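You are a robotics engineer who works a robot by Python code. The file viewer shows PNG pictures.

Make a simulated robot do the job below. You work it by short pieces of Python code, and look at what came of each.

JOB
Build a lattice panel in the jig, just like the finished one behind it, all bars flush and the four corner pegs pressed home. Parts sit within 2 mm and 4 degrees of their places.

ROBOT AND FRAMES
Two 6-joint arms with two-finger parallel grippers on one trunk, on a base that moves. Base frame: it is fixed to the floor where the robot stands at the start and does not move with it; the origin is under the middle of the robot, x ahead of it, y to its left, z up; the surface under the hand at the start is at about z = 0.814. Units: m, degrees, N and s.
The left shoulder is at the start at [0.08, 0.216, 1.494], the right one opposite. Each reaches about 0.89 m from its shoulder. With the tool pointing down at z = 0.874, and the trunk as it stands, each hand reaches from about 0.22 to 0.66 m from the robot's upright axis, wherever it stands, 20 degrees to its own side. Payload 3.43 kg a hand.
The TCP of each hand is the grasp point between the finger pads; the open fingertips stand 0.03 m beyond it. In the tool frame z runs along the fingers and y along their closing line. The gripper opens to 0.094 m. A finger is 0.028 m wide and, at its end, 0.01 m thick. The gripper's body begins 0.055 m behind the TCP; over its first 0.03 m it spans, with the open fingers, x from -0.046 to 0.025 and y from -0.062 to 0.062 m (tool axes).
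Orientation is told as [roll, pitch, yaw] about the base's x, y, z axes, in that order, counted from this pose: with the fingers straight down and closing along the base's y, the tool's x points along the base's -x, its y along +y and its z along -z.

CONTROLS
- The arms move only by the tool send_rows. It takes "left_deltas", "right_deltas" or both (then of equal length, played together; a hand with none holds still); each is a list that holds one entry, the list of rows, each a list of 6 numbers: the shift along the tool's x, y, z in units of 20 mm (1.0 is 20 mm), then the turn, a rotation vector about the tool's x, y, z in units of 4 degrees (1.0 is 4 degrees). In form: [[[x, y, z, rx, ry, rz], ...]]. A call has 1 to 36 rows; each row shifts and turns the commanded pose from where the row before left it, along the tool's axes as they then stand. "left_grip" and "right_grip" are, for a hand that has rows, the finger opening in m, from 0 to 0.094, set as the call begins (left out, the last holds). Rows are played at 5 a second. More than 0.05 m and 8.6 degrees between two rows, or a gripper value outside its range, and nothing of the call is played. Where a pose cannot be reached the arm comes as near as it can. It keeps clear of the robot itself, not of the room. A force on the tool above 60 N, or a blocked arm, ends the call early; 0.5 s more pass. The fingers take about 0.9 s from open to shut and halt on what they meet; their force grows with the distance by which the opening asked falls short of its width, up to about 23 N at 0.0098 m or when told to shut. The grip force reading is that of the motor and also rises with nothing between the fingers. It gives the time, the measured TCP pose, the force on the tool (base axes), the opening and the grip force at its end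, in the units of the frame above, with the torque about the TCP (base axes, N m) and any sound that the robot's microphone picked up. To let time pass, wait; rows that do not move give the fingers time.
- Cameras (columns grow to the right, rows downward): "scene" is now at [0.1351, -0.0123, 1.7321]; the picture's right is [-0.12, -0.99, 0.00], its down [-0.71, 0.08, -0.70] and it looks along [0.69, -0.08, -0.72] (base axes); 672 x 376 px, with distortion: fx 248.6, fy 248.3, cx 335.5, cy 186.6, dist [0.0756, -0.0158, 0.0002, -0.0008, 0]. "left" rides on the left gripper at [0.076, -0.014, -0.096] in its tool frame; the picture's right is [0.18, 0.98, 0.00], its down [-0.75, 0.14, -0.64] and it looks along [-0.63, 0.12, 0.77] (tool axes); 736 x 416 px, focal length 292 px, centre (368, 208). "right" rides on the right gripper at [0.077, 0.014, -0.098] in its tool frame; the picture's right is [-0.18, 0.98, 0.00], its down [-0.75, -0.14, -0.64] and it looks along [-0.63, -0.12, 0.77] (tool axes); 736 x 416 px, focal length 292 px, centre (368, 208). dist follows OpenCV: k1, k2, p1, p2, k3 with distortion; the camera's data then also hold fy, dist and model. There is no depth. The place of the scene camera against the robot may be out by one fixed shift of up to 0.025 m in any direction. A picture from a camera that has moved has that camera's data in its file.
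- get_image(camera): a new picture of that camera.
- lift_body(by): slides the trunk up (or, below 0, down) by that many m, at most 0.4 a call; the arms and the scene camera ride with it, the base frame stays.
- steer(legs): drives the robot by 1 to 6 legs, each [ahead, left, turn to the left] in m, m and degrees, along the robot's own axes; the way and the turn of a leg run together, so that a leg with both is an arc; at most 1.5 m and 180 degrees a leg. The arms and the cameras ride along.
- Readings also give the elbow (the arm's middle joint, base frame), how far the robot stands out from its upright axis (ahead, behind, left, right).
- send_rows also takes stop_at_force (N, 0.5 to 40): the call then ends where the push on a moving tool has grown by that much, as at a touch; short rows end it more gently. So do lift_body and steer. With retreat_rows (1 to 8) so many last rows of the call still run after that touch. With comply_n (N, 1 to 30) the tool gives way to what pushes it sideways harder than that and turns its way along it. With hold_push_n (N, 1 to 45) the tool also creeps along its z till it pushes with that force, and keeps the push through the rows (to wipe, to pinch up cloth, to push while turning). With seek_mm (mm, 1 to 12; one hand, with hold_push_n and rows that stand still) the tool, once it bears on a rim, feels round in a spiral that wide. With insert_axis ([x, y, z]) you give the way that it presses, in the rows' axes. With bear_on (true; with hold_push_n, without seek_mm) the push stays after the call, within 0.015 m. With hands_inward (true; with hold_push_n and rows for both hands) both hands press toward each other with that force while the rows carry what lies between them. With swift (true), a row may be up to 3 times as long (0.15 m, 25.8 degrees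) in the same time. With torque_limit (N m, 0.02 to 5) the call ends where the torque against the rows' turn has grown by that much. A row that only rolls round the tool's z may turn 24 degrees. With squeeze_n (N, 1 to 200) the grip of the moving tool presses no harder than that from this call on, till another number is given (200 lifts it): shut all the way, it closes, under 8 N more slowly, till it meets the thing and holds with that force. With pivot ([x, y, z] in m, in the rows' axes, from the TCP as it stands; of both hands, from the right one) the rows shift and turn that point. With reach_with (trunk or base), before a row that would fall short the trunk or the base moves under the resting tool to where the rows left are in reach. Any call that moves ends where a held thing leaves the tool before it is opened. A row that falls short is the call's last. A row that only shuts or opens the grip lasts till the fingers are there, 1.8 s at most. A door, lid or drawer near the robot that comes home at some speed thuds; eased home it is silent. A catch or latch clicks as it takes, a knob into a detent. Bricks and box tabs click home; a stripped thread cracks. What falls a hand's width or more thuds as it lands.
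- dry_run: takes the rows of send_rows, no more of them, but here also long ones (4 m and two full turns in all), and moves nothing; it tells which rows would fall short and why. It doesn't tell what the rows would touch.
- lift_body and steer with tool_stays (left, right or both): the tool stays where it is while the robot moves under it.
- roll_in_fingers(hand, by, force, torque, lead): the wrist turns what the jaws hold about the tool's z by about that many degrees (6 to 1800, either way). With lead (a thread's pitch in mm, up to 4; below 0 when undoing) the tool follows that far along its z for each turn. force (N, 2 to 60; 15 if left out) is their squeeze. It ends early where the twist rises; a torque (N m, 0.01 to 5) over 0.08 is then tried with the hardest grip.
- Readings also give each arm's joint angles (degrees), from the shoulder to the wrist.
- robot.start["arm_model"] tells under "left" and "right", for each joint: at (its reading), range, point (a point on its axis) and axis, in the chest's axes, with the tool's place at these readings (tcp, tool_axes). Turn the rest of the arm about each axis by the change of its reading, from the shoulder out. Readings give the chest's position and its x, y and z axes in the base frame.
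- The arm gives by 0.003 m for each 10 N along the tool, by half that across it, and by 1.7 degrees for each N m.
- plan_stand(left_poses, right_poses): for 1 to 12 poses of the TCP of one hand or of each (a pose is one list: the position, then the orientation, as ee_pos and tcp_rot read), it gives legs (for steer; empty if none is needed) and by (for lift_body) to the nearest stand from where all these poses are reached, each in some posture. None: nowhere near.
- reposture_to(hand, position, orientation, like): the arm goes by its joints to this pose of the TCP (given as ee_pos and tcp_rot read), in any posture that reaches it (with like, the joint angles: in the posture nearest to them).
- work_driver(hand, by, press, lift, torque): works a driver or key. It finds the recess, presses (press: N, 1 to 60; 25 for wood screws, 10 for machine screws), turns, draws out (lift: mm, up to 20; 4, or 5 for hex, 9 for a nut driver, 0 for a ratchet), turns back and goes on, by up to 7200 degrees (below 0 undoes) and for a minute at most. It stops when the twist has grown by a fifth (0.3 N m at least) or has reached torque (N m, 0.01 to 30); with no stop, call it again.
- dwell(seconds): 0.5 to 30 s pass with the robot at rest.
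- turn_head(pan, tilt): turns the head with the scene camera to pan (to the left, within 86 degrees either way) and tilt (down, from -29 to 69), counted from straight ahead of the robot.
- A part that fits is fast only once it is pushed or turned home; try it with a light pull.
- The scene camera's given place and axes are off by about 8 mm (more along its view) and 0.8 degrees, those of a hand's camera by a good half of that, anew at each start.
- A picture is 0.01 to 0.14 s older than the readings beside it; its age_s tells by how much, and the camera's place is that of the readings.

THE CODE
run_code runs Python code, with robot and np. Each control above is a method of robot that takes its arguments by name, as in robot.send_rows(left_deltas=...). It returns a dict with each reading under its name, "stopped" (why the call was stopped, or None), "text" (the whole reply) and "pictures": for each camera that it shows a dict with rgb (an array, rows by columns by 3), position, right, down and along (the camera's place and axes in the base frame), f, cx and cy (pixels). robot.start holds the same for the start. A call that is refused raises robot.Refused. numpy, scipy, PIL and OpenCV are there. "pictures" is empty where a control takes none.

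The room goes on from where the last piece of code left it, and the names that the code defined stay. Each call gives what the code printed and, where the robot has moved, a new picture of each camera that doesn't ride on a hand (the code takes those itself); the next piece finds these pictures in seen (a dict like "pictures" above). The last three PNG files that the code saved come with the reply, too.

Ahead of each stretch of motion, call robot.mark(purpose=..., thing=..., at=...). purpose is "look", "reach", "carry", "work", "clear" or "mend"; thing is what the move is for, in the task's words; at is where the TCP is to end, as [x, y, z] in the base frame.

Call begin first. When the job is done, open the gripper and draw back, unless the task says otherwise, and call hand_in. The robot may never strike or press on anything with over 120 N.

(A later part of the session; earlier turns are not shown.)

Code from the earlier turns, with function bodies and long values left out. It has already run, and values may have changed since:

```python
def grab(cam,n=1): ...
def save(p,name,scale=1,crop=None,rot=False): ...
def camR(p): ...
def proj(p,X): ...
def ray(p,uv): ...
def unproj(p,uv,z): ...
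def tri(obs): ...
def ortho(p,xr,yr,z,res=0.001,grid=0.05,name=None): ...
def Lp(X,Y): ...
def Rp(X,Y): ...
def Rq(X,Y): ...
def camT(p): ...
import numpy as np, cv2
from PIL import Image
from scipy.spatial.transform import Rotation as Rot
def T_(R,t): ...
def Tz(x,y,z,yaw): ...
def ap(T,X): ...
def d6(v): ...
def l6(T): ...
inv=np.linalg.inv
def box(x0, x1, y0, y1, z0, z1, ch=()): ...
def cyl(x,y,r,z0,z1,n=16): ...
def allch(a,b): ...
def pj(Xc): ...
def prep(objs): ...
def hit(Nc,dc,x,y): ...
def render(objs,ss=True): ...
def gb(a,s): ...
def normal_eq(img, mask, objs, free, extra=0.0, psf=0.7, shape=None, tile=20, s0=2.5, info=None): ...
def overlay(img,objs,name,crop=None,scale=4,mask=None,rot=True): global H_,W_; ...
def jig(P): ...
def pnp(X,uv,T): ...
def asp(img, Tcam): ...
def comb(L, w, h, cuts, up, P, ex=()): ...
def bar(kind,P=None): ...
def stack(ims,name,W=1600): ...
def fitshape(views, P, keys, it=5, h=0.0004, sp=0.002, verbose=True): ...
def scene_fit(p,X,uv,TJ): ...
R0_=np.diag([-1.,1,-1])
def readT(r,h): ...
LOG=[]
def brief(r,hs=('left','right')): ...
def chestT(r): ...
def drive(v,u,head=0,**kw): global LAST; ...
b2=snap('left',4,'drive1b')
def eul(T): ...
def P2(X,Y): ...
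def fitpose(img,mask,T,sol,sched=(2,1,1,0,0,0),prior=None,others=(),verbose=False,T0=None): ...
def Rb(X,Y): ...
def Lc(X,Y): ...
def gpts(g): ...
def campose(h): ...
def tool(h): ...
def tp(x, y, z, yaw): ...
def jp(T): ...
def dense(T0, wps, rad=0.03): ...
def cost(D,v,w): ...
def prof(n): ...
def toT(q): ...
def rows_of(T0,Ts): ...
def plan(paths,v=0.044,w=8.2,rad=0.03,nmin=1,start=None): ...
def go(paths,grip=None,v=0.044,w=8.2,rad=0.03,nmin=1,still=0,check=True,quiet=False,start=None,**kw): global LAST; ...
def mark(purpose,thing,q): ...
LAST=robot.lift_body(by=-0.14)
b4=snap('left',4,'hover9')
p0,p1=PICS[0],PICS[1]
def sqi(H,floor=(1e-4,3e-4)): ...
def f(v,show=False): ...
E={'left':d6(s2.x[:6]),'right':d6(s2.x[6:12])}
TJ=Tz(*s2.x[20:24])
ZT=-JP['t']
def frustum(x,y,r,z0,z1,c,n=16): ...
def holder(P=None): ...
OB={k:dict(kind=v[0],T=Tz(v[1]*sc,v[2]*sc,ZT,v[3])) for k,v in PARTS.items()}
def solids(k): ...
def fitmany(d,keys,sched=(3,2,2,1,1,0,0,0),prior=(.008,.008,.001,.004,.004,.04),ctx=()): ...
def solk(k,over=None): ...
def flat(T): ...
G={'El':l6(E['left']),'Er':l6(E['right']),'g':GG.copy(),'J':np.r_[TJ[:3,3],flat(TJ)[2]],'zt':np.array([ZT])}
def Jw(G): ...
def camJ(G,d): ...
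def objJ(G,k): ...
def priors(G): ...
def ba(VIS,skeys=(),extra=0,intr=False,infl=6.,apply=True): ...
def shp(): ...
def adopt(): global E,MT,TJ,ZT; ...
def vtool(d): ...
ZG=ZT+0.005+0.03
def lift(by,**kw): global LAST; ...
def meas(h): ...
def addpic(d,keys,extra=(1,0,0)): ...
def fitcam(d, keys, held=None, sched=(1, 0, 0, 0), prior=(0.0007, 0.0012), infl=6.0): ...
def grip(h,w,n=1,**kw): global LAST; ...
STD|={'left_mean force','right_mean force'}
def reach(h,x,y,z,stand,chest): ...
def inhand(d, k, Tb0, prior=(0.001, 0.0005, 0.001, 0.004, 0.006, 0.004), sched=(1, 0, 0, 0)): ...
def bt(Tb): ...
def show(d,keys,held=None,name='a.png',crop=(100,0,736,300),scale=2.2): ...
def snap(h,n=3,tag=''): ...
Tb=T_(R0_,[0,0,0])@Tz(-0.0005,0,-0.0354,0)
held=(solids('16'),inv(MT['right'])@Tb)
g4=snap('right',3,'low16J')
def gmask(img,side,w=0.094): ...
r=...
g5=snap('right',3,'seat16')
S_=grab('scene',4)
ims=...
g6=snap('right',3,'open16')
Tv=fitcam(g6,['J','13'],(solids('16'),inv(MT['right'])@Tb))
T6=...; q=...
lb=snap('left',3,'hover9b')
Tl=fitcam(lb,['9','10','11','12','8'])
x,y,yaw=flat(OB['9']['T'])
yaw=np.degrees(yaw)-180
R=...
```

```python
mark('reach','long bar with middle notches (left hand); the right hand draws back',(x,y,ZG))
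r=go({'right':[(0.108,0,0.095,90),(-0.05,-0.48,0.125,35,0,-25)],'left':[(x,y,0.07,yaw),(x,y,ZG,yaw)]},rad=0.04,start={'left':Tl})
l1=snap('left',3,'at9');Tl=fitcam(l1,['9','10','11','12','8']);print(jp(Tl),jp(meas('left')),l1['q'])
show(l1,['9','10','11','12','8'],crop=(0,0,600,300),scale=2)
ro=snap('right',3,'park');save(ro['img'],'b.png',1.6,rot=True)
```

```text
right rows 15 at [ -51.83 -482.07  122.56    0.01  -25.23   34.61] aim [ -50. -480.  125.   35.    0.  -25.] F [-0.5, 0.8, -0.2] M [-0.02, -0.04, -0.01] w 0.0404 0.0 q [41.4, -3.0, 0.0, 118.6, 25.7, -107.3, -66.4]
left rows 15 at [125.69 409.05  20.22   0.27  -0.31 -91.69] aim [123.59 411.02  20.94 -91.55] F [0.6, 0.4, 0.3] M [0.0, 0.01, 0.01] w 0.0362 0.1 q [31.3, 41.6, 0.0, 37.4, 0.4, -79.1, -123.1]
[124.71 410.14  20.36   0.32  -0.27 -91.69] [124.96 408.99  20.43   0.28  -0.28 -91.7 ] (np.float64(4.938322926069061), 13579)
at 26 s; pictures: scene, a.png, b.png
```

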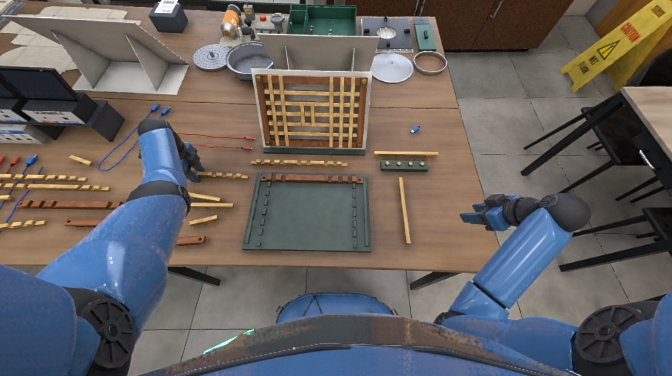

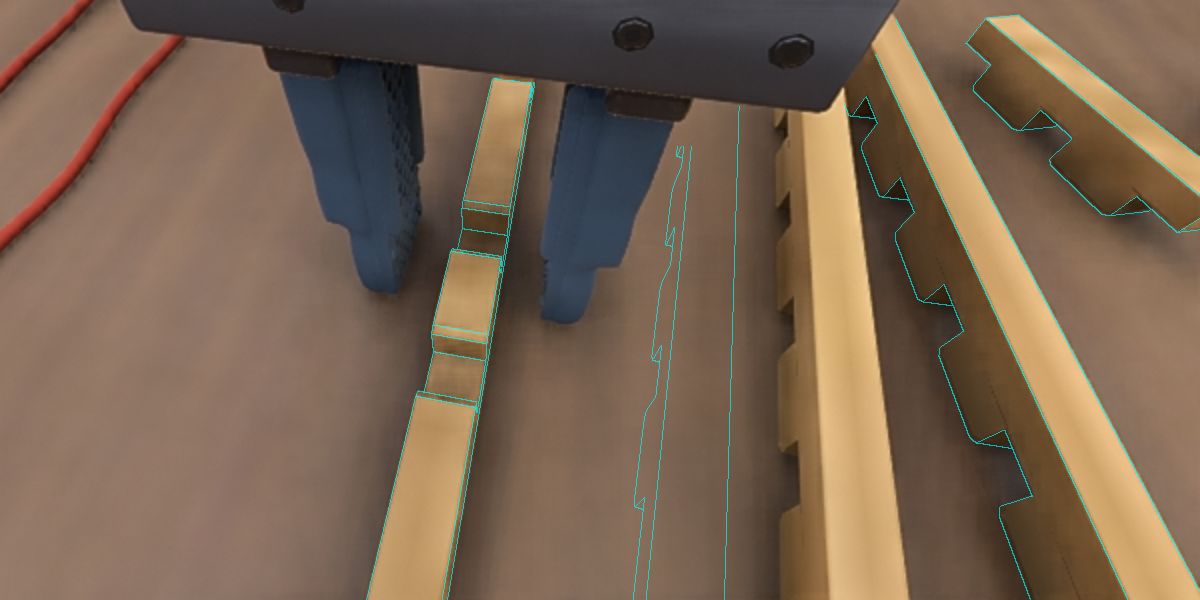

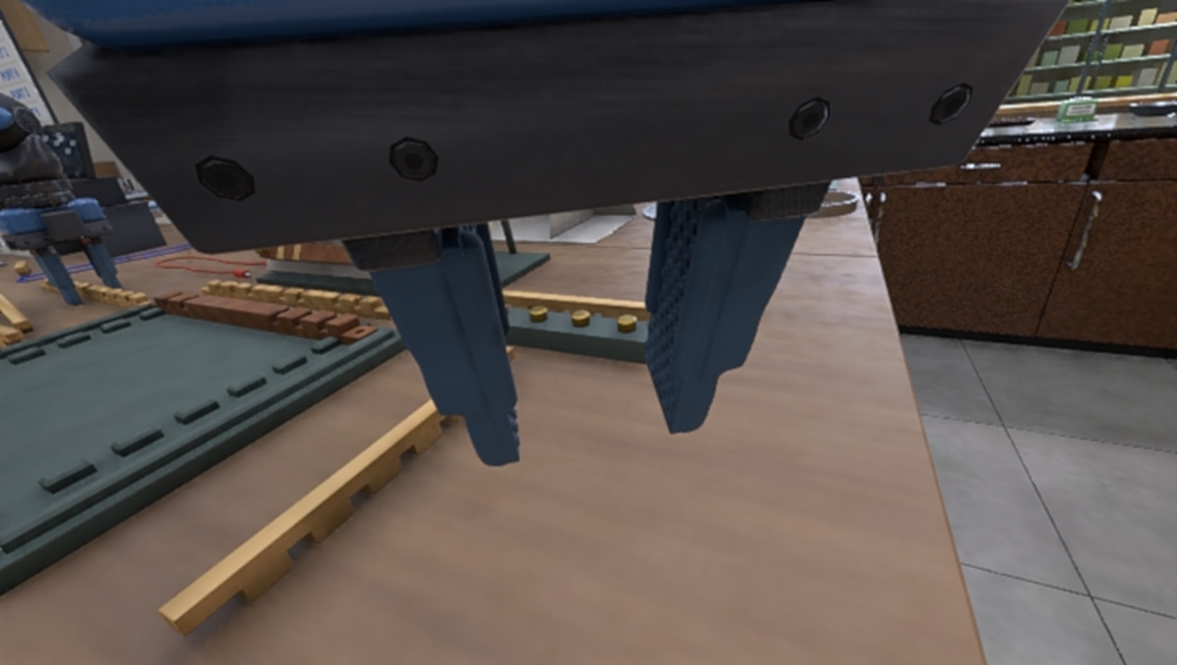

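```python
print(LOG[-1]['text'])
S2=grab('scene',4)
Image.fromarray(np.vstack([np.hstack([np.clip(d['img'][0:300,0:500][::-1,::-1],0,255).astype(np.uint8) for d in (b4,lb,l1)])])).save('a.png')
Image.fromarray(np.hstack([np.clip(p['rgb'][150:260,150:270],0,255).astype(np.uint8) for p in (S_,S2)])).resize((1440,660),Image.BICUBIC).save('b.png')
```

```text
time: 25.6
left_ee_pos: [0.839, 0.0463, 0.8308]
left_tcp_rot: [0.3, -0.2, -106.7]
left_force: [0.6, 0.4, 0.3]
left_ft_torque: [0.0, 0.01, 0.01]
left_gripper_width: 0.0362
left_grip_force: 0.1
left_joint angles: [31.3, 41.6, 0.0, 37.4, 0.4, -79.1, -123.1]
left_elbow: [0.5454, -0.0371, 1.1315]
right_ee_pos: [0.4375, -0.7674, 0.9325]
right_tcp_rot: [0.0, -25.3, 19.7]
right_force: [-0.5, 0.8, -0.2]
right_ft_torque: [-0.02, -0.04, -0.01]
right_gripper_width: 0.0404
right_grip_force: 0.0
right_joint angles: [41.4, -3.0, 0.0, 118.6, 25.7, -107.3, -66.4]
right_elbow: [0.1882, -0.5433, 1.0121]
left joints allow a turn about the tool's z of: [50.0, -290.0]
right joints allow a turn about the tool's z of: [230.0, -100.0]
trunk travel left (down, up): [-0.71, 0.13]
robot x, y, heading: [0.1568, -0.3025, -15.1]
stands out: [0.623, 0.387, 0.618, 0.488]
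chest position: [0.1556, -0.3003, 1.3786]
chest axes: [[0.9663, -0.2573, -0.0003], [0.2573, 0.9663, -0.0001], [0.0003, 0.0, 1.0]]
head pan, tilt: [0.0, 61.9]
at 26 s; pictures: a.png, b.png
```

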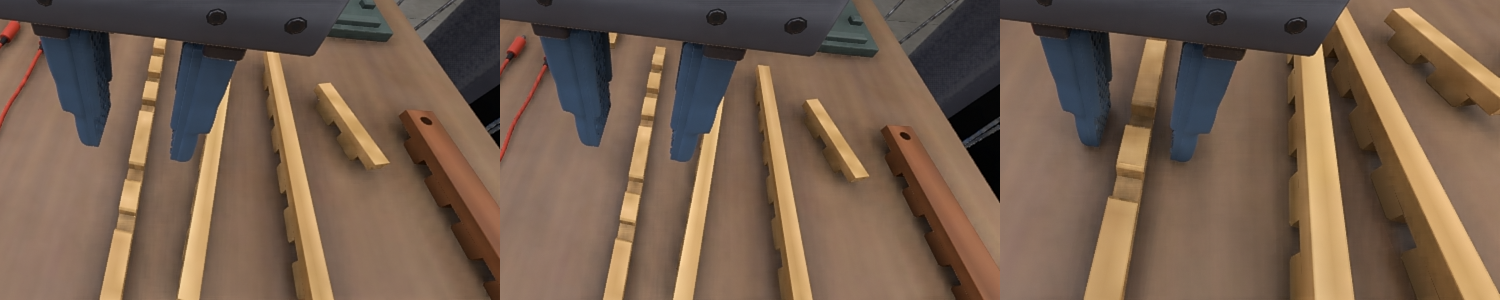

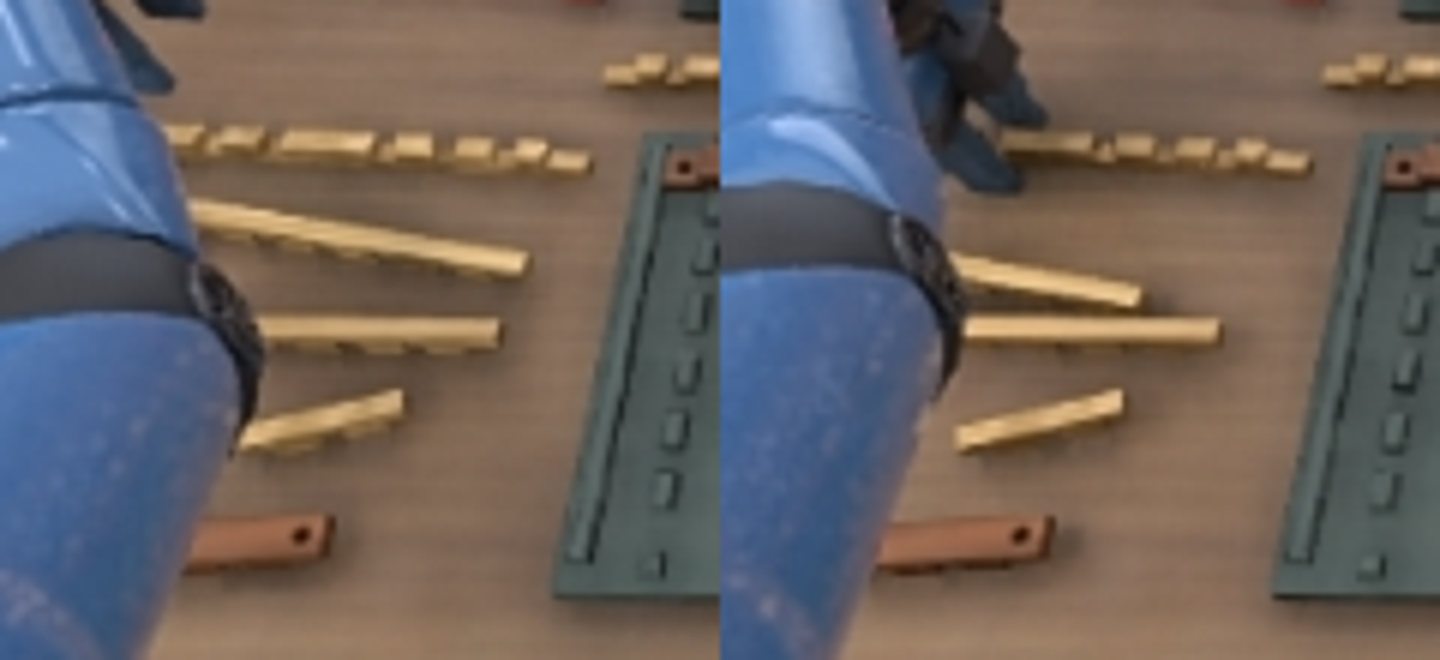

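```python
OB['10']['moved']=True;OB['10']['T']=Tz(0.041,0.412,ZT,81.2)
def tbfrom(Tt,k):
    e=bt(inv(Tt)@TJ@OB[k]['T']);flip=180 if abs(e[5])>90 else 0
    return T_(R0_,[0,0,0])@T_(Rot.from_euler('xyz',[0,e[4],flip],degrees=True).as_matrix(),[e[0]/1e3,0,e[2]/1e3])
Tl=fitcam(l1,['9','11','12','8']);Tb=tbfrom(Tl,'9');print(bt(Tb))
grip('left',0.0);OB['9']['moved']=True
mark('carry','long bar with middle notches',(0,0,0.035))
r=go({'left':[(x,y,0.09,yaw),(0,0,0.10,-90)]},rad=0.05,start={'left':Tl})
l2=snap('left',4,'hoverJ9');held=(solids('9'),inv(MT['left'])@Tb)
Tb_,q=inhand(l2,'9',Tb,prior=(.001,.0005,.0005,.002,.006,.004));print(bt(Tb_),q)
Tv=fitcam(l2,['J','13','16'],held);print(jp(Tv),jp(meas('left')),l2['q'])
show(l2,['J','13','16'],held,crop=(0,0,736,300),scale=2)
```

```text
[ -0.9    0.   -34.38   0.    -0.28 180.  ]
grip left 0.0118 23.4 F [-1.8, 0.2, 0.4] M [0.04, 0.04, 0.02] None 
left rows 13 at [  1.31  -0.56 101.11  -0.44   0.09 -90.12] aim [  0.   0. 100. -90.] F [-0.3, 0.4, -0.5] M [-0.02, -0.03, -0.02] w 0.0118 23.0 q [-17.0, 6.8, 0.0, 107.0, 0.1, -114.2, -73.2]
[ -1.68   0.13 -34.22  -0.13   0.47 179.9 ] (np.float64(6.397400122920532), 2374)
[  1.12   0.37 101.52  -0.44   0.03 -90.15] [  0.25  -0.35 101.08  -0.46   0.06 -90.15] (np.float64(5.178045361126438), 13262)
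at 30 s; pictures: scene, a.png
```

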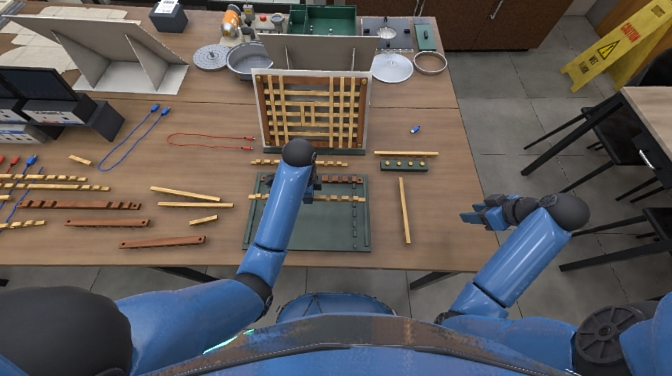

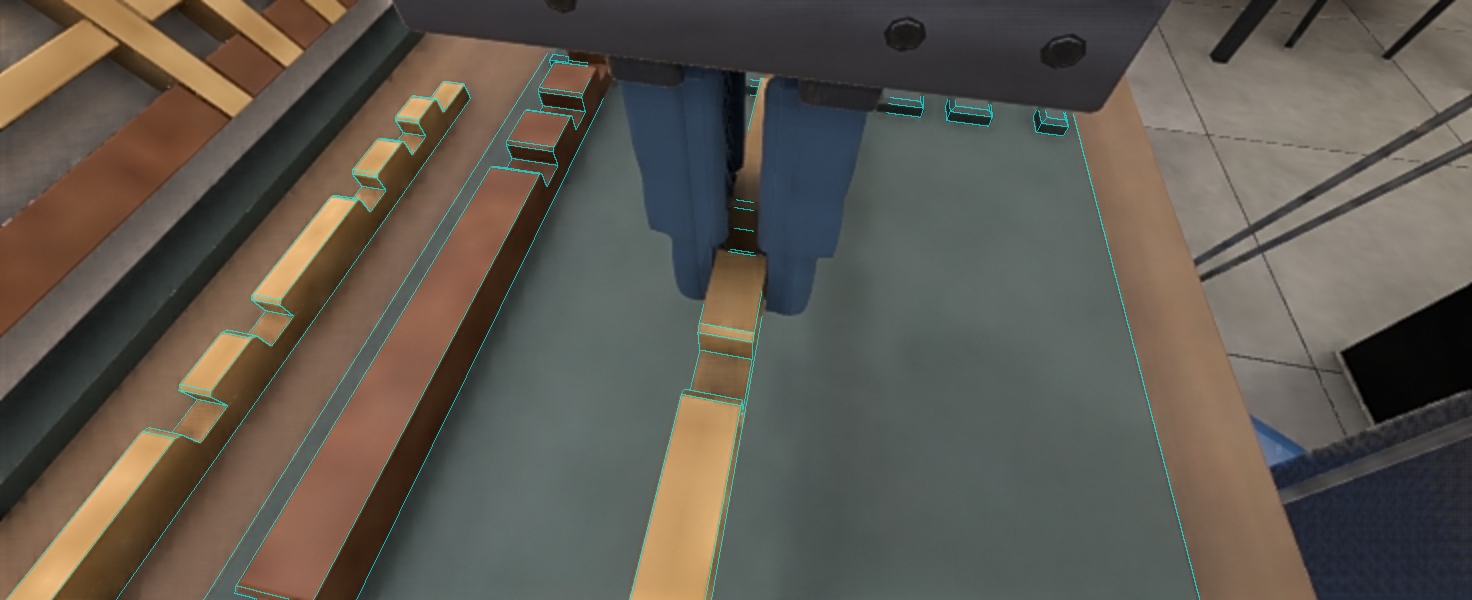

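```python
CT={'left':np.array([-0.24,-0.08]),'right':np.array([0,-25.])}
def withtilt(T,h):
    e=jp(T);A=inv(TJ)@T;return toT(np.r_[A[:3,3],e[5],CT[h]])
def mv(paths,start=None,**kw):
    st={h:withtilt((start or {}).get(h) if start and h in start else meas(h),h) for h in paths}
    r=go(paths,start=st,**kw)
    for h in paths: w=paths[h][-1];CT[h]=np.r_[w[4:],0,0][:2].astype(float)
    return r
def toolfor(k_target,Tb):
    # k_target: (x,y,yaw) of the bar, bottom on the plate; gives tool x,y,z,yaw (level)
    e=bt(Tb);flip=180 if abs(e[5])>90 else 0;yaw=k_target[2]-flip
    o=Rot.from_euler('z',yaw,degrees=True).apply([e[0]/1e3,e[1]/1e3,0]);return k_target[0]-o[0],k_target[1]-o[1],-e[2]/1e3,yaw
Tb=T_(R0_,[0,0,0])@Tz(-0.00145,0,-0.0344,180);held=(solids('9'),inv(MT['left'])@Tb)
X,Y,Z,W=toolfor((0,0,90),Tb);print(X,Y,Z,W)
r=mv({'left':[(X,Y,Z+0.012,W)]},v=0.02,start={'left':Tv})
l3=snap('left',3,'low9');Tv=fitcam(l3,['J','13','16'],held);print(jp(Tv),jp(meas('left')),l3['q'],'bar',eul(inv(TJ)@Tv@Tb))
```

```text
3.2196467714129537e-19 -0.00145 0.0344 -90
left rows 4 at [ -1.52  -2.51  47.5    0.1    0.04 -89.67] aim [  0.    -1.45  46.4  -90.  ] F [-0.5, -0.9, 0.4] M [0.02, -0.02, 0.01] w 0.0118 23.3 q [-17.6, 4.4, 0.0, 99.8, 0.0, -104.2, -72.2]
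[ -2.14  -1.86  46.49  -0.01   0.01 -89.69] [ -2.55  -2.52  46.82   0.04   0.03 -89.71] (np.float64(5.349194420210974), 11249) bar [-2.15 -0.4  12.09  0.01 -0.01 90.31]
at 31 s; pictures: scene
```

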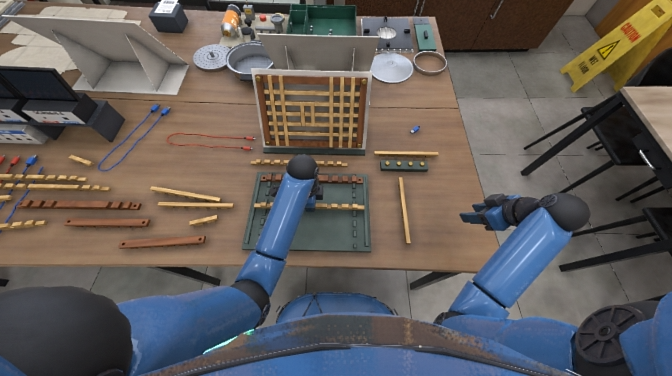

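```python
def seat(h,Tv,X,Y,Z,W,top,over=0.0025,f=7,v=0.003,**kw):
    return mv({h:[(X,Y,Z+top,W),(X,Y,Z-over,W)]},v=v,rad=0.001,start={h:Tv},stop_at_force=f,**kw)
r=seat('left',Tv,X,Y,Z,W,0.0095)
l4=snap('left',3,'seat9');Tv=fitcam(l4,['J','13','16'],held);print(jp(Tv),jp(meas('left')),l4['q'],'bar',eul(inv(TJ)@Tv@Tb))
print(bt(inhand(l4,'9',Tb,prior=(.001,.0005,.0005,.002,.006,.004))[0]))
```

```text
left rows 7 at [  0.98  -1.6   34.83   0.06  -0.21 -90.02] aim [  0.    -1.45  31.9  -90.  ] F [-0.7, 1.3, 5.2] M [-0.09, 0.11, 0.05] w 0.0118 23.1 q [-17.2, 4.5, 0.0, 97.4, 0.3, -101.8, -72.9]
[  0.14  -1.12  34.17   0.01  -0.26 -90.04] [ -0.1   -1.12  34.64   0.04  -0.24 -90.05] (np.float64(4.794134028739716), 10645) bar [ 0.15  0.18 -0.24 -0.01  0.26 89.96]
[  -0.92    0.14  -34.55    0.18   -0.38 -179.92]
at 33 s; pictures: scene
```

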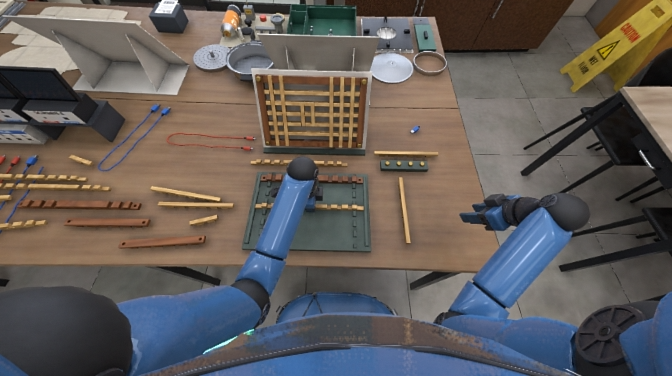

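```python
pa=asp(None,camJ(G,b2));pb=asp(None,camJ(G,p1))
Xp,e=tri([(pa,np.array(P2(641,381))-.5),(pb,np.array([95,272.5])-.5)]);print(Xp,e)
Xt=unproj(pa,[np.array(P2(1300,67))-.5],0)[0];o=pa['position'];t_=(-0.169-o[1])/(Xt[1]-o[1]);Xt=o+t_*(Xt-o);print(Xt,np.hypot(*(Xt-Xp)[[0,2]]))
assert Xp[0]>0.245 and Xt[0]>0.33
OB['9']['T']=Tz(0,0,0,90)
x,y,yaw=flat(OB['13']['T']);yaw=np.degrees(yaw)
mark('clear','long bar with middle notches',(0,0,0.09))
grip('left',0.032)
mark('reach','second long bar with middle notches',(x,y,ZG))
r=mv({'left':[(0,0,0.085,-90),(x,y,0.085,yaw),(x,y,0.07,yaw)]},rad=0.035,v=0.035)
l5=snap('left',3,'hover13');Tl=fitcam(l5,['J','13','16','9']);print(jp(Tl),jp(meas('left')),l5['q'])
o=fitmany(l5,['13','16','9'],sched=(1,0,0),prior=(.002,.002,.0002,.001,.001,.01),ctx=['J'])
show(l5,['J','13','16','9'],crop=(0,0,736,300),scale=2)
```

```text
[0.2386 0.1693 0.0388] [array([-0.2, -0.5]), array([0. , 0.5])]
[ 0.3482 -0.169   0.2257] 0.21668895927785195
Traceback (most recent call last):
  File "code39", line 5, in <module>
    assert Xp[0]>0.245 and Xt[0]>0.33
           ^^^^^^^^^^^^^^^^^^^^^^^^^^
AssertionError
at 33 s; pictures: none, as the robot has not moved
```

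```python
OB['9']['T']=Tz(0,0,0,90)
x,y,yaw=flat(OB['13']['T']);yaw=np.degrees(yaw)
mark('clear','long bar with middle notches',(0,0,0.09))
grip('left',0.03)
mark('reach','second long bar with middle notches',(x,y,ZG))
r=mv({'left':[(0,0,0.085,-90),(x,y,0.085,yaw),(x,y,0.06,yaw)]},rad=0.035,v=0.035)
l5=snap('left',3,'hover13');Tl=fitcam(l5,['J','13','16','9']);print(jp(Tl),jp(meas('left')),l5['q'])
o=fitmany(l5,['13','16','9'],sched=(1,0,0),prior=(.002,.002,.0002,.001,.001,.01),ctx=['J'])
show(l5,['J','13','16','9'],crop=(0,0,736,300),scale=2)
```

```text
grip left 0.0303 0.1 F [-0.4, -0.2, 0.9] M [0.05, 0.02, -0.01] None 
left rows 9 at [182.91  54.79  55.55   0.01   0.22 -90.01] aim [182.27  53.04  60.   -89.98] F [-0.7, 1.0, 0.2] M [0.01, -0.03, 0.01] w 0.0306 0.2 q [-6.2, 34.1, 0.0, 57.6, -0.2, -91.8, -83.9]
[183.19  54.41  56.77   0.08   0.22 -90.02] [182.81  53.87  56.05  -0.06   0.18 -90.04] (np.float64(5.4848300379897506), 17159)
  hover13 left 13 [182.35  53.45 -13.87   0.01   0.03 -89.92]
  hover13 left 16 [108.2   -0.08   0.3    0.07  -0.04  90.09]
  hover13 left 9 [ 0.16  0.26  0.12  0.1   0.   89.99]
at 36 s; pictures: scene, a.png
```

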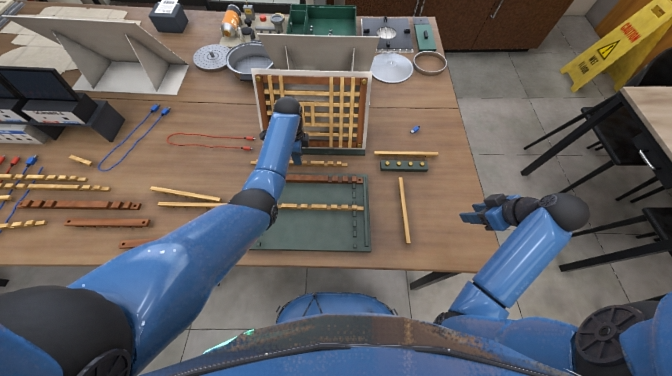

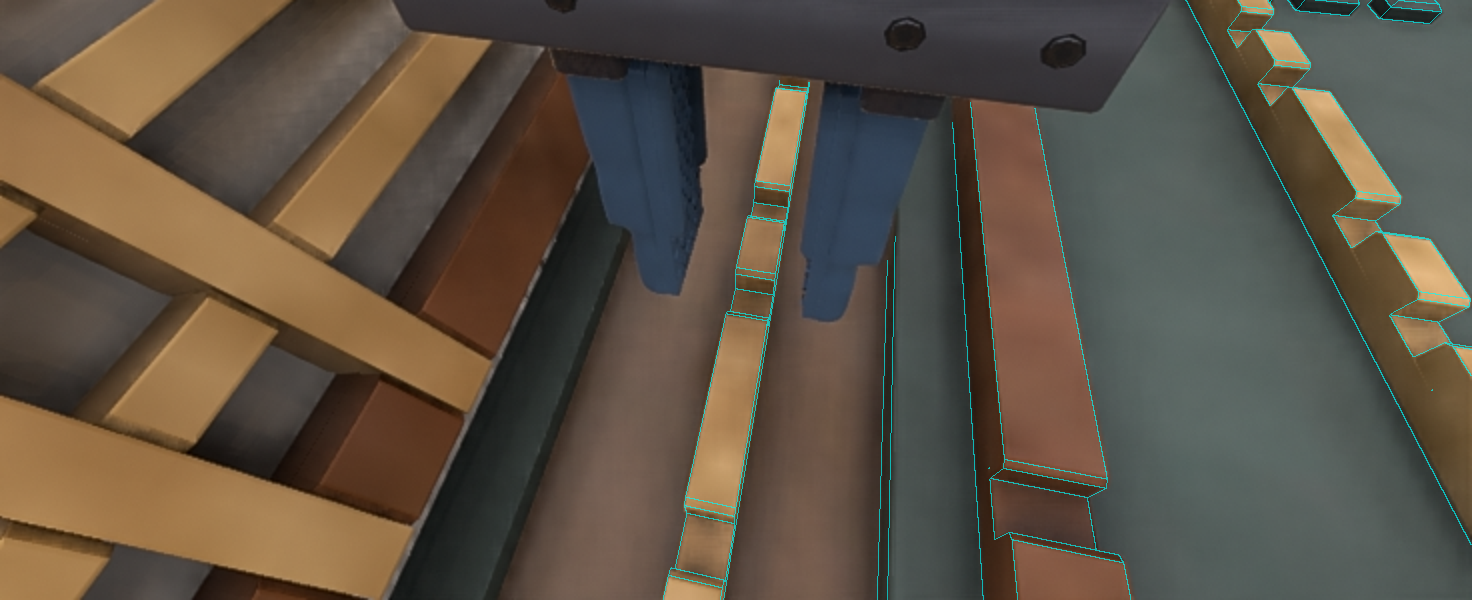

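```python
CMD={'left':withtilt(Tl,'left'),'right':withtilt(meas('right'),'right')}
def mv(paths,start=None,grip=None,v=0.044,w=8.2,rad=0.03,nmin=1,still=0,free=True,**kw):
    global LAST
    st={}
    for h in paths:
        CT[h]=jp(CMD[h])[3:5];st[h]=withtilt(start[h],h) if start and h in start else CMD[h]
    R=plan(paths,v,w,rad,nmin,st);R={h:R[h]+[[0.]*6]*still for h in R};n=len(next(iter(R.values())))
    t=robot.dry_run(**{h+'_deltas':[R[h][:36]] for h in R})['text']
    if 'every row is in reach' not in t or 'short' in t: print('DRY:',t); raise RuntimeError('not in reach')
    for k in range(0,n,36):
        args={h+'_deltas':[R[h][k:k+36]] for h in R}
        if grip and k==0: args.update({h+'_grip':float(g) for h,g in grip.items()})
        LAST=robot.send_rows(**args,**kw);LOG.append(LAST)
        if LAST['stopped']: break
    for h in paths:
        for q in R[h]: CMD[h]=CMD[h]@d6(np.r_[np.array(q[:3])*0.02,np.radians(np.array(q[3:])*4)])
        T=meas(h);err=jp(T)-jp(CMD[h])
        if LAST['stopped']: CMD[h]=T.copy()
        elif free and not kw: CMD[h][:3,3]+=0.25*(T[:3,3]-CMD[h][:3,3])
        print(h,'rows',n,'at',jp(T),'-cmd',err.round(2),'F',LAST[h+'_force'],'M',LAST[h+'_ft_torque'],'w',LAST[h+'_gripper_width'],'q',np.round(LAST[h+'_joint angles']).astype(int))
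    extra=[l for l in LAST['text'].split('\n') if l.split(':')[0] not in STD]
    if LAST['stopped'] or extra: print('STOP/NOTE:',LAST['stopped'],extra)
    return LAST
def refit(d,k,ctx=(),prior=(.002,.002,.0001,.0005,.0005,.01),sched=(1,0,0),keep=True):
    fitmany(d,[k],sched=sched,prior=prior,ctx=ctx);T=d['C']@d['obs'][k][0]
    if keep: f_=flat(T);OB[k]['T']=Tz(f_[0],f_[1],OB[k]['T'][2,3],np.degrees(f_[2])) if prior[2]<0.0005 else T
def look(h,keys,held=None,tag='',n=3):
    d=snap(h,n,tag);Tv=fitcam(d,keys,held);d['keys']=keys;print('  look',tag,jp(Tv),'meas',jp(meas(h)),'q',round(float(d['q'][0]),1),d['q'][1]);return d,Tv
OB['16']['T']=Tz(0.1082,-0.0001,0,90.05);OB['9']['T']=Tz(0.0001,0.0002,0,90)
r=mv({'left':[(0.1823,0.0533,ZG,yaw)]},start={'left':Tl},v=0.018)
l6_,Tl=look('left',['J','13','16','9'],tag='at13');refit(l6_,'13',ctx=['J']);Tb=tbfrom(Tl,'13');print(bt(Tb))
grip('left',0.0);OB['13']['moved']=True
X,Y,Z,W=toolfor((0.035,0,90),Tb);print(X,Y,Z,W);held=(solids('13'),inv(MT['left'])@Tb)
mark('carry','second long bar with middle notches',(X,Y,Z))
r=mv({'left':[(0.180,0.053,0.08,-90),(0.10,0.03,0.09,-66),(0.035,0.008,0.09,-20),(X,Y,0.088,82),(X,Y,0.07,W),(X,Y,Z+0.014,W)]},rad=0.025,v=0.03)
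l7,Tv=look('left',['J','16','9'],held,'low13');print('bar',eul(inv(TJ)@Tv@Tb),bt(inhand(l7,'13',Tb,prior=(.001,.0005,.0003,.002,.004,.004))[0]))
show(l7,['J','16','9'],held,crop=(0,0,736,300),scale=1.8)
```

```text
left rows 2 at [181.26  52.35  21.08   0.     0.26 -90.03] -cmd [-1.04 -0.95  0.14  0.    0.26 -0.05] F [0.6, 0.3, -0.4] M [-0.02, 0.0, -0.03] w 0.0306 q [ -6  35   0  50   0 -85 -84]
  look at13 [181.41  52.45  20.95   0.02   0.29 -90.14] meas [181.26  52.35  21.08   0.     0.26 -90.03] q 5.8 15888
  at13 left 13 [182.24  52.42 -14.17  -0.    -0.01 -90.09]
[  0.21   0.   -35.     0.    -0.29   0.  ]
grip left 0.0113 22.9 F [-1.1, -0.8, 0.4] M [-0.02, 0.02, -0.01] None 
0.035 -0.00020999999999999998 0.035 90
left rows 26 at [34.04 -2.47 46.4   0.1  -0.02 89.98] -cmd [-0.96 -2.26 -2.6   0.1  -0.02 -0.02] F [-0.2, -0.8, -0.1] M [-0.04, 0.02, 0.01] w 0.0113 q [ -16   10    0   93    0 -103  106]
  look low13 [34.63 -4.06 47.59  0.09 -0.07 89.97] meas [34.04 -2.47 46.4   0.1  -0.02 89.98] q 4.6 9674
bar [34.57 -3.81 12.59  0.09 -0.36 89.97] [  0.29   0.16 -35.29   0.03  -0.55  -0.11]
at 44 s; pictures: scene, a.png
```

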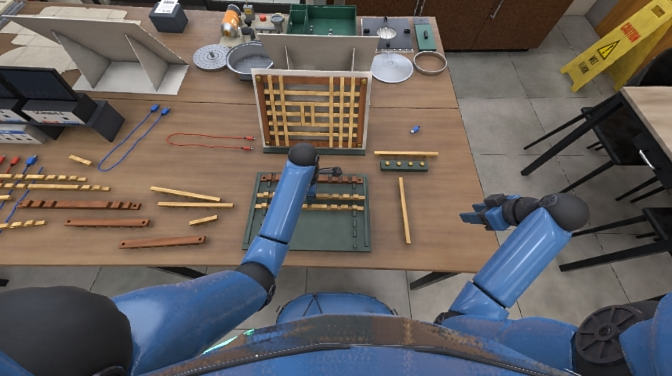

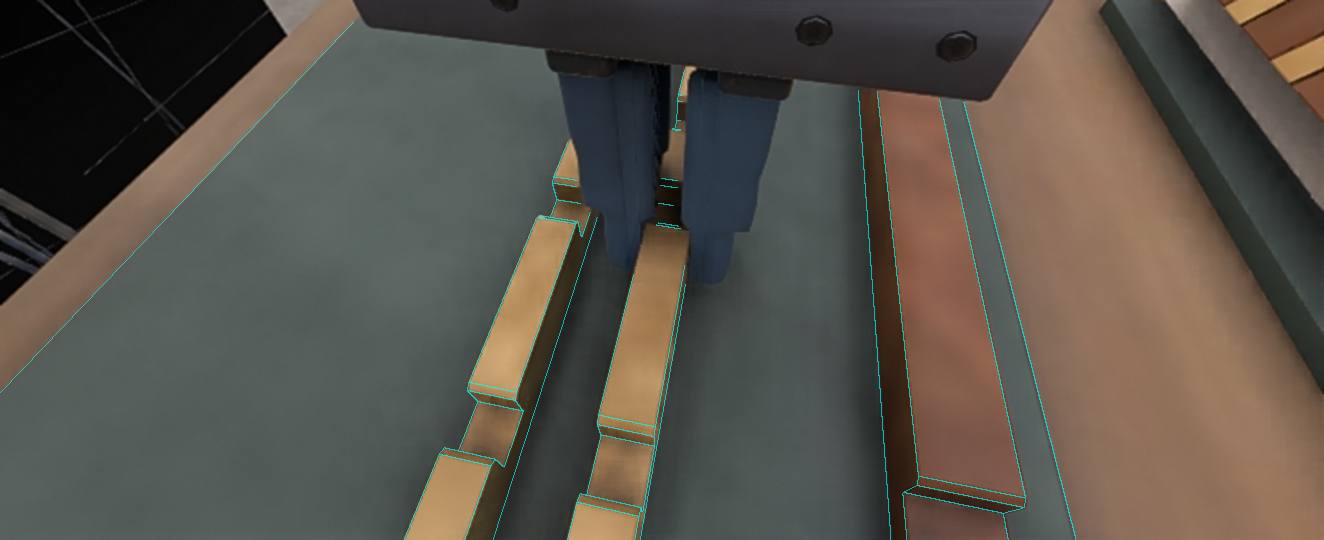

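```python
def seat(h,Tv,X,Y,Z,W,top,over=0.0025,f=7,v=0.003,**kw):
    return mv({h:[(X,Y,Z+top,W),(X,Y,Z-over,W)]},v=v,rad=0.001,start={h:Tv},stop_at_force=f,**kw)
r=seat('left',Tv,X,Y,Z,W,0.0105)
l8,Tv=look('left',['J','16','9'],held,'seat13');Tb_=inhand(l8,'13',Tb,prior=(.001,.0005,.0003,.002,.004,.004))[0];print('bar',eul(inv(TJ)@Tv@Tb_),bt(Tb_))
```

```text
left rows 8 at [34.17  0.67 34.91 -0.02  0.26 89.93] -cmd [-0.96 -2.41  1.65 -0.02  0.26 -0.1 ] F [-0.5, 0.4, 1.8] M [-0.28, 0.08, 0.03] w 0.0113 q [ -15   10    0   91    0 -101  105]
  look seat13 [35.31 -0.21 35.19 -0.01  0.24 89.97] meas [34.17  0.67 34.91 -0.02  0.26 89.93] q 4.7 10032
bar [35.16 -0.28  0.28  0.1  -0.02 90.01] [  0.08   0.16 -34.91   0.11  -0.26   0.04]
at 46 s; pictures: scene
```

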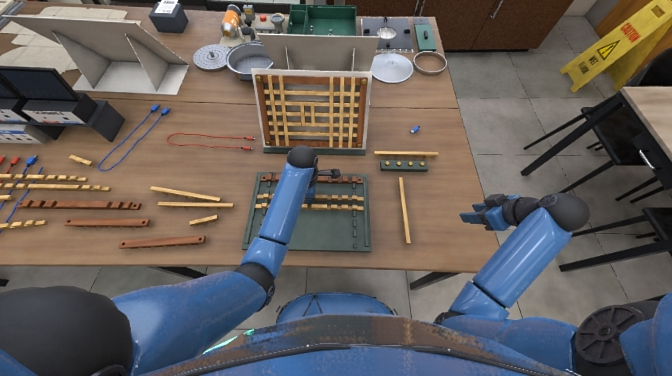

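```python
OB['13']['T']=Tz(0.0351,-0.0003,0,90)
def standnow():
    C=inv(TJ)@chestT(LAST);return Tz(C[0,3],C[1,3],0,np.degrees(np.arctan2(C[1,0],C[0,0])))
def pre(q,stand):
    # the place (jig frame) to hold now so that the hand is at q after the drive
    A=standnow()@inv(Tz(stand[0],stand[1],0,stand[2]))@Tz(*q[:4]);return (A[0,3],A[1,3],A[2,3],q[3]+np.degrees(flat(standnow())[2])-stand[2])
def drive2(stand):
    S0=standnow();drive(*stand);S1=standnow()
    for h in CMD:
        C=TJ@S1@inv(S0)@inv(TJ)@CMD[h];CMD[h]=C;print('  ',h,jp(meas(h)),'-cmd',jp(meas(h))-jp(C))
SA_=(-0.435,0.325,-25);q6=(-0.001,0.737,0.09,90);q=pre(q6,SA_);print(q)
mark('clear','second long bar with middle notches',(0.035,0,0.09))
grip('left',0.028)
mark('reach','second frame rail',(-0.001,0.737,ZG))
r=mv({'left':[(0.035,0,0.085,90),q]},rad=0.04)
drive2(SA_)
l9=snap('left',3,'hover6');save(l9['img'],'a.png',2,(0,0,736,310),rot=True)
```

```text
(np.float64(-0.22796908601454874), np.float64(0.4539233190995255), np.float64(0.09), np.float64(115.07920674894652))
grip left 0.0284 0.1 F [0.6, 1.2, 2.0] M [-0.01, 0.01, 0.0] None 
left rows 15 at [-228.17  453.13   92.27    0.01    0.02  114.82] -cmd [-0.2  -0.79  2.27  0.01  0.02 -0.26] F [-0.2, -0.6, -0.1] M [0.0, 0.0, -0.01] w 0.0286 q [  68    4    0  109    0 -113   47]
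leg [-0.0823  0.4236] -25.07920674894651 -> stand [-0.4363  0.3258] -24.94
   left [ -4.45 737.09  90.89   0.03   0.17  89.87] -cmd [-1.07 -0.98  0.32  0.03  0.17 -0.19]
   right [-239.92 -183.51  122.77   -0.17  -25.15    9.72] -cmd [-0.38  0.69  0.75 -0.17 -0.15  0.08]
at 53 s; pictures: scene, a.png
```

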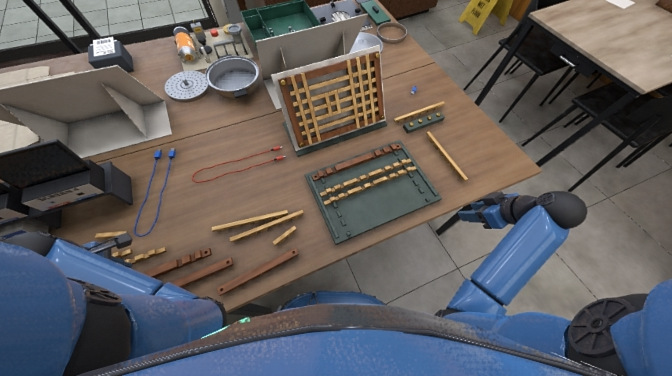

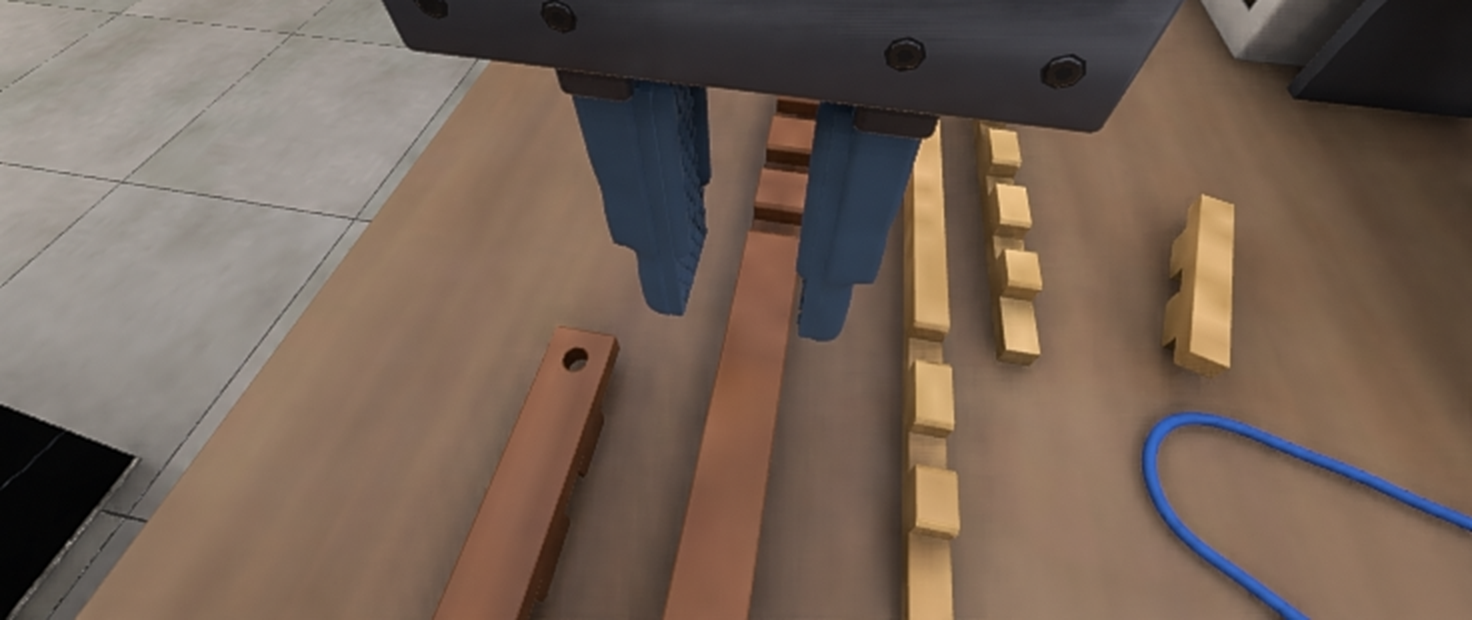

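```python
def nomC(d): d['C']=inv(TJ)@meas(d['h'])@MT[d['h']];return asp(d['img'],d['C'])
pc=nomC(l9)
def U(pc,X,Y,z,H=310,s=2): return unproj(pc,[[736-X/s-.5,H-Y/s-.5]],z)[0]
print(U(pc,575,359,.0063),U(pc,1019,352,-.004),U(pc,930,327,.0063),U(pc,1217,200,.0063),U(pc,1209,365,.0063),U(pc,772,234,.0063))
a_=U(pc,575,359,.0063);OB['7']['T']=Tz(a_[0],a_[1]-0.108,ZT,90)
a_=U(pc,1019,352,-.004);OB['3']['T']=Tz(a_[0],a_[1]+0.18,ZT,90)
a_=U(pc,930,327,.0063);OB['4']['T']=Tz(a_[0],a_[1]+0.0915,ZT,-90)
a_,b_=U(pc,1217,200,.0063),U(pc,1209,365,.0063);OB['5']['T']=Tz(*(a_+b_)[:2]/2,ZT,np.degrees(np.arctan2(*(a_-b_)[1::-1])))
o=fitmany(l9,['6','7','4','3','5'],sched=(2,1,1,0,0),prior=(.003,.003,.0002,.001,.001,.02))
Image.fromarray(overlay(l9['img'],o,None,crop=(80,0,560,290),scale=2.6,mask=l9['mask'])).save('a.png')
```

```text
[-0.0626  0.729   0.0063] [ 0.0911  0.7654 -0.004 ] [0.0569 0.7637 0.0063] [0.1759 0.8457 0.0063] [0.1493 0.7666 0.0063] [-0.0042  0.794   0.0063]
  hover6 left 6 [ -2.88 737.21 -14.09   0.01   0.08 -89.99]
  hover6 left 7 [-62.43 620.87 -14.19   0.02  -0.    89.98]
  hover6 left 4 [ 57.75 856.68 -14.52   0.12   0.05 -89.88]
  hover6 left 3 [ 92.49 945.61 -14.54  -0.04   0.01  90.02]
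  hover6 left 5 [163.44 807.57 -14.3   -0.03   0.03  71.34]
at 53 s; pictures: a.png
```

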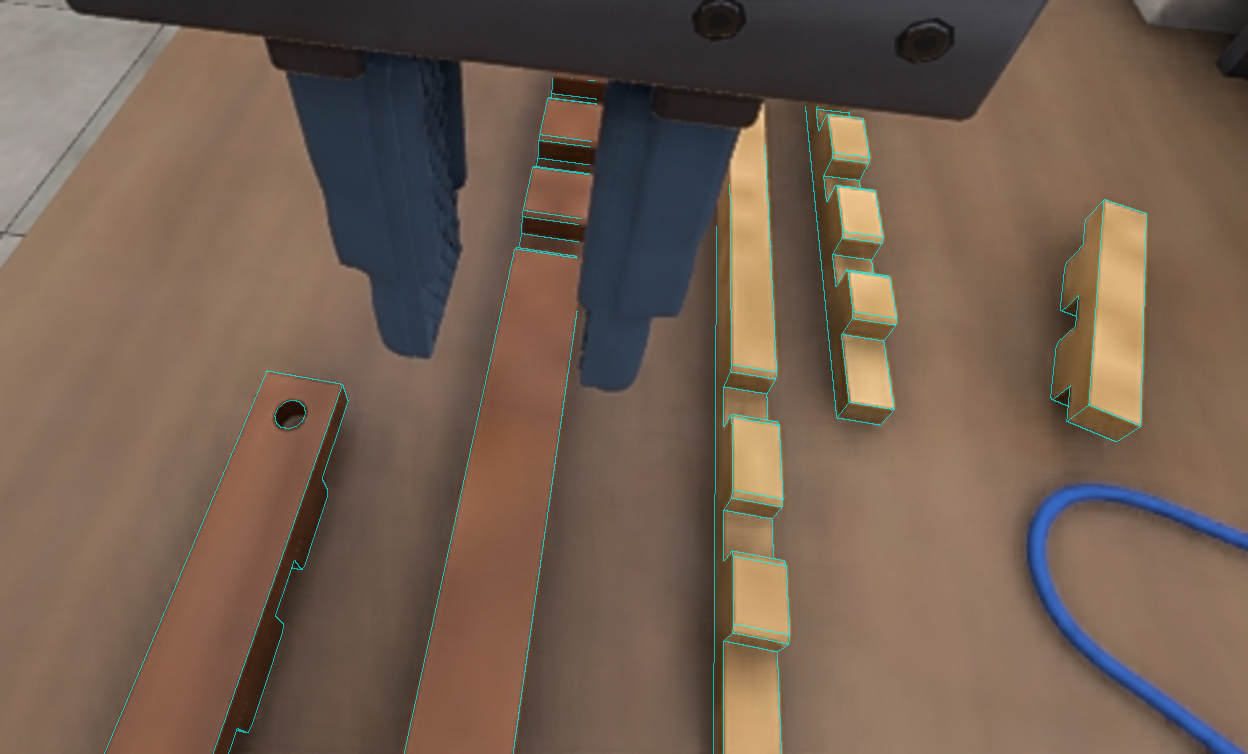

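```python
def setflat(d,ks):
    for k in ks: f_=flat(d['C']@d['obs'][k][0]);OB[k]['T']=Tz(f_[0],f_[1],ZT,np.degrees(f_[2]))
setflat(l9,['6','7','4','3','5'])
def gpose(k,yaw_near,off=0.):
    T=OB[k]['T'];p=ap(T,[off,0,0]);yaw=np.degrees(flat(T)[2]);yaw+=180*np.round((yaw_near-yaw)/180);return p[0],p[1],yaw
x,y,yaw=gpose('6',90);Tl=TJ@l9['C']@inv(MT['left'])
r=mv({'left':[(x,y,0.06,yaw),(x,y,ZG,yaw)]},start={'left':Tl},v=0.018,grip={'left':0.044})
l10,Tl=look('left',['6','7','4','3','5'],tag='at6');refit(l10,'6',ctx=['7','4']);Tb=tbfrom(Tl,'6');print(bt(Tb))
grip('left',0.0);OB['6']['moved']=True
X,Y,Z,W=toolfor((-0.108,0,90),Tb);print(X,Y,Z,W);held=(solids('6'),inv(MT['left'])@Tb)
W=W-360 if W>180 else W
mark('carry','second frame rail',(X,Y,Z))
r=mv({'left':[(x,y,0.085,yaw),(0.02,0.40,0.09,0),(X+0.01,0.10,0.09,-82),(X,Y,0.085,W),(X,Y,Z+0.015,W)]},rad=0.035)
l11,Tv=look('left',['J','16','9','13'],held,'low6');print('bar',eul(inv(TJ)@Tv@Tb),bt(inhand(l11,'6',Tb,prior=(.001,.0005,.0003,.002,.004,.004))[0]))
show(l11,['J','16','9','13'],held,crop=(0,0,736,300),scale=1.8)
```

```text
left rows 5 at [ -2.56 735.63  22.01   0.13   0.06  89.89] -cmd [-0.75 -2.57  1.39  0.13  0.06 -0.3 ] F [0.2, 0.4, 0.6] M [0.03, -0.01, 0.03] w 0.0445 q [  68    2    0   98    0 -100   47]
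  look at6 [ -2.99 734.97  21.87   0.2    0.06  89.99] meas [ -2.56 735.63  22.01   0.13   0.06  89.89] q 6.0 13242
  at6 left 6 [ -2.98 737.28 -14.17   0.02   0.01 -89.84]
[  2.35   0.   -35.93   0.     0.06 180.  ]
grip left 0.0214 23.1 F [-0.2, -0.2, 0.2] M [-0.02, 0.01, 0.01] None 
-0.108 0.00235 0.03593 -90
left rows 27 at [-108.63    0.79   50.34   -0.07   -0.17  -90.07] -cmd [-0.63 -1.56 -0.59 -0.07 -0.17 -0.07] F [-0.6, 0.5, -0.6] M [0.02, -0.01, -0.01] w 0.0214 q [-46  26   0  70   0 -96 -19]
  look low6 [-109.37    1.75   50.83   -0.01   -0.18  -90.02] meas [-108.63    0.79   50.34   -0.07   -0.17  -90.07] q 6.3 15267
bar [-109.38   -0.71   14.91    0.01    0.24   89.98] [ -0.34  -0.15 -36.15   0.15   0.17 179.96]
at 62 s; pictures: scene, a.png
```

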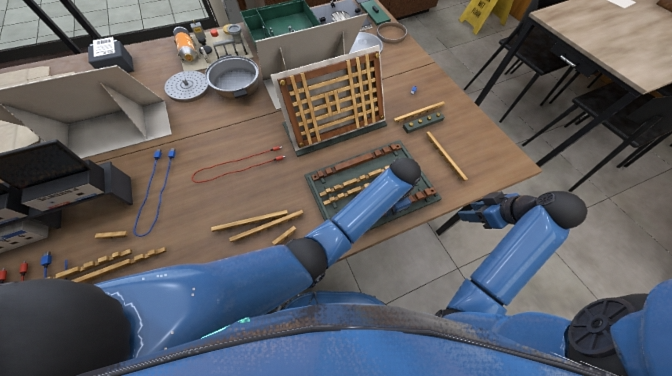

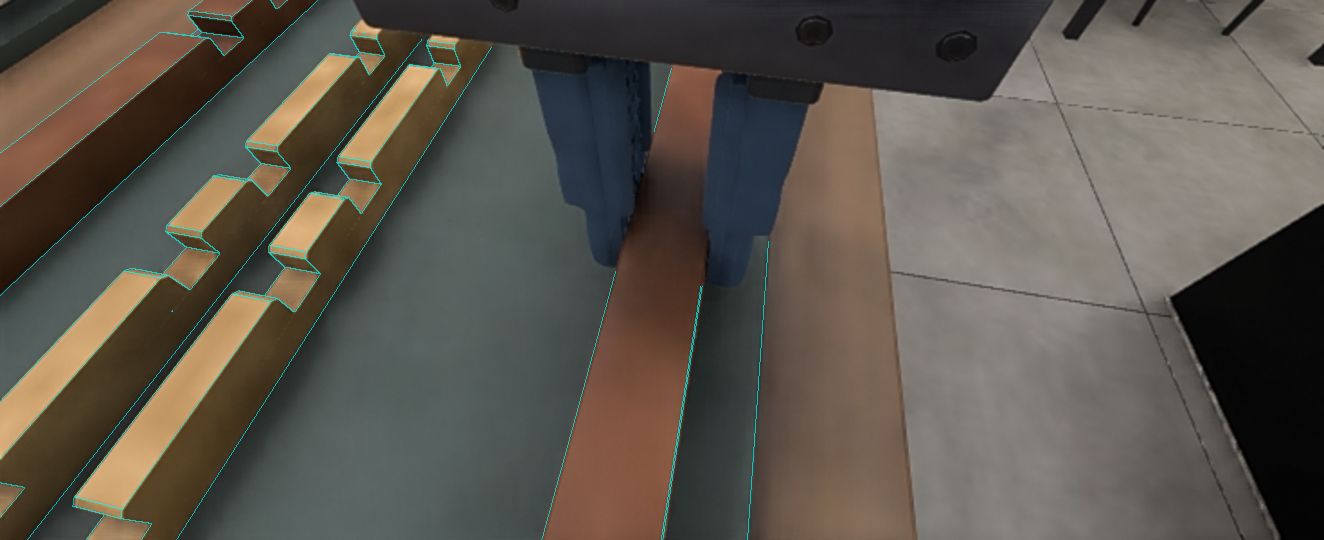

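```python
def observe(h,keys,k,Tk,held_prior=(.002,.002,.001,.003,.003,.004),name=None,crop=(0,0,736,300),sched=(2,1,0,0)):
    d=snap(h,4,'obs');hb=(solids(k),None)
    C0=inv(TJ)@d['Tc']@E[h];Tt=fitcam(d,keys,(solids(k),inv(C0)@Tk),sched=sched,prior=(.0015,.003))
    T,Hh,q=fitpose(d['img'],d['mask'],inv(d['C'])@Tk,solids(k),(1,0,0),prior=held_prior,others=[(inv(d['C'])@OB[j]['T'],solids(j)) for j in keys])
    print('  observed',k,eul(d['C']@T),round(float(q[0]),1),'cam',jp(Tt)-jp(meas(h)))
    if name: show(d,keys,(solids(k),T),name,crop,2.2)
    return d,d['C']@T
d_,T_o=observe('right',['J','16','9','13','15'],'6',inv(TJ)@Tv@Tb,name='a.png',crop=(150,60,736,290))
```

```text
observed 6 [-108.38   -1.69   14.91   -0.26    0.25   90.  ] 3.9 cam [-2.31 -0.54 -0.41  0.08  0.04 -0.04]
at 62 s; pictures: a.png
```

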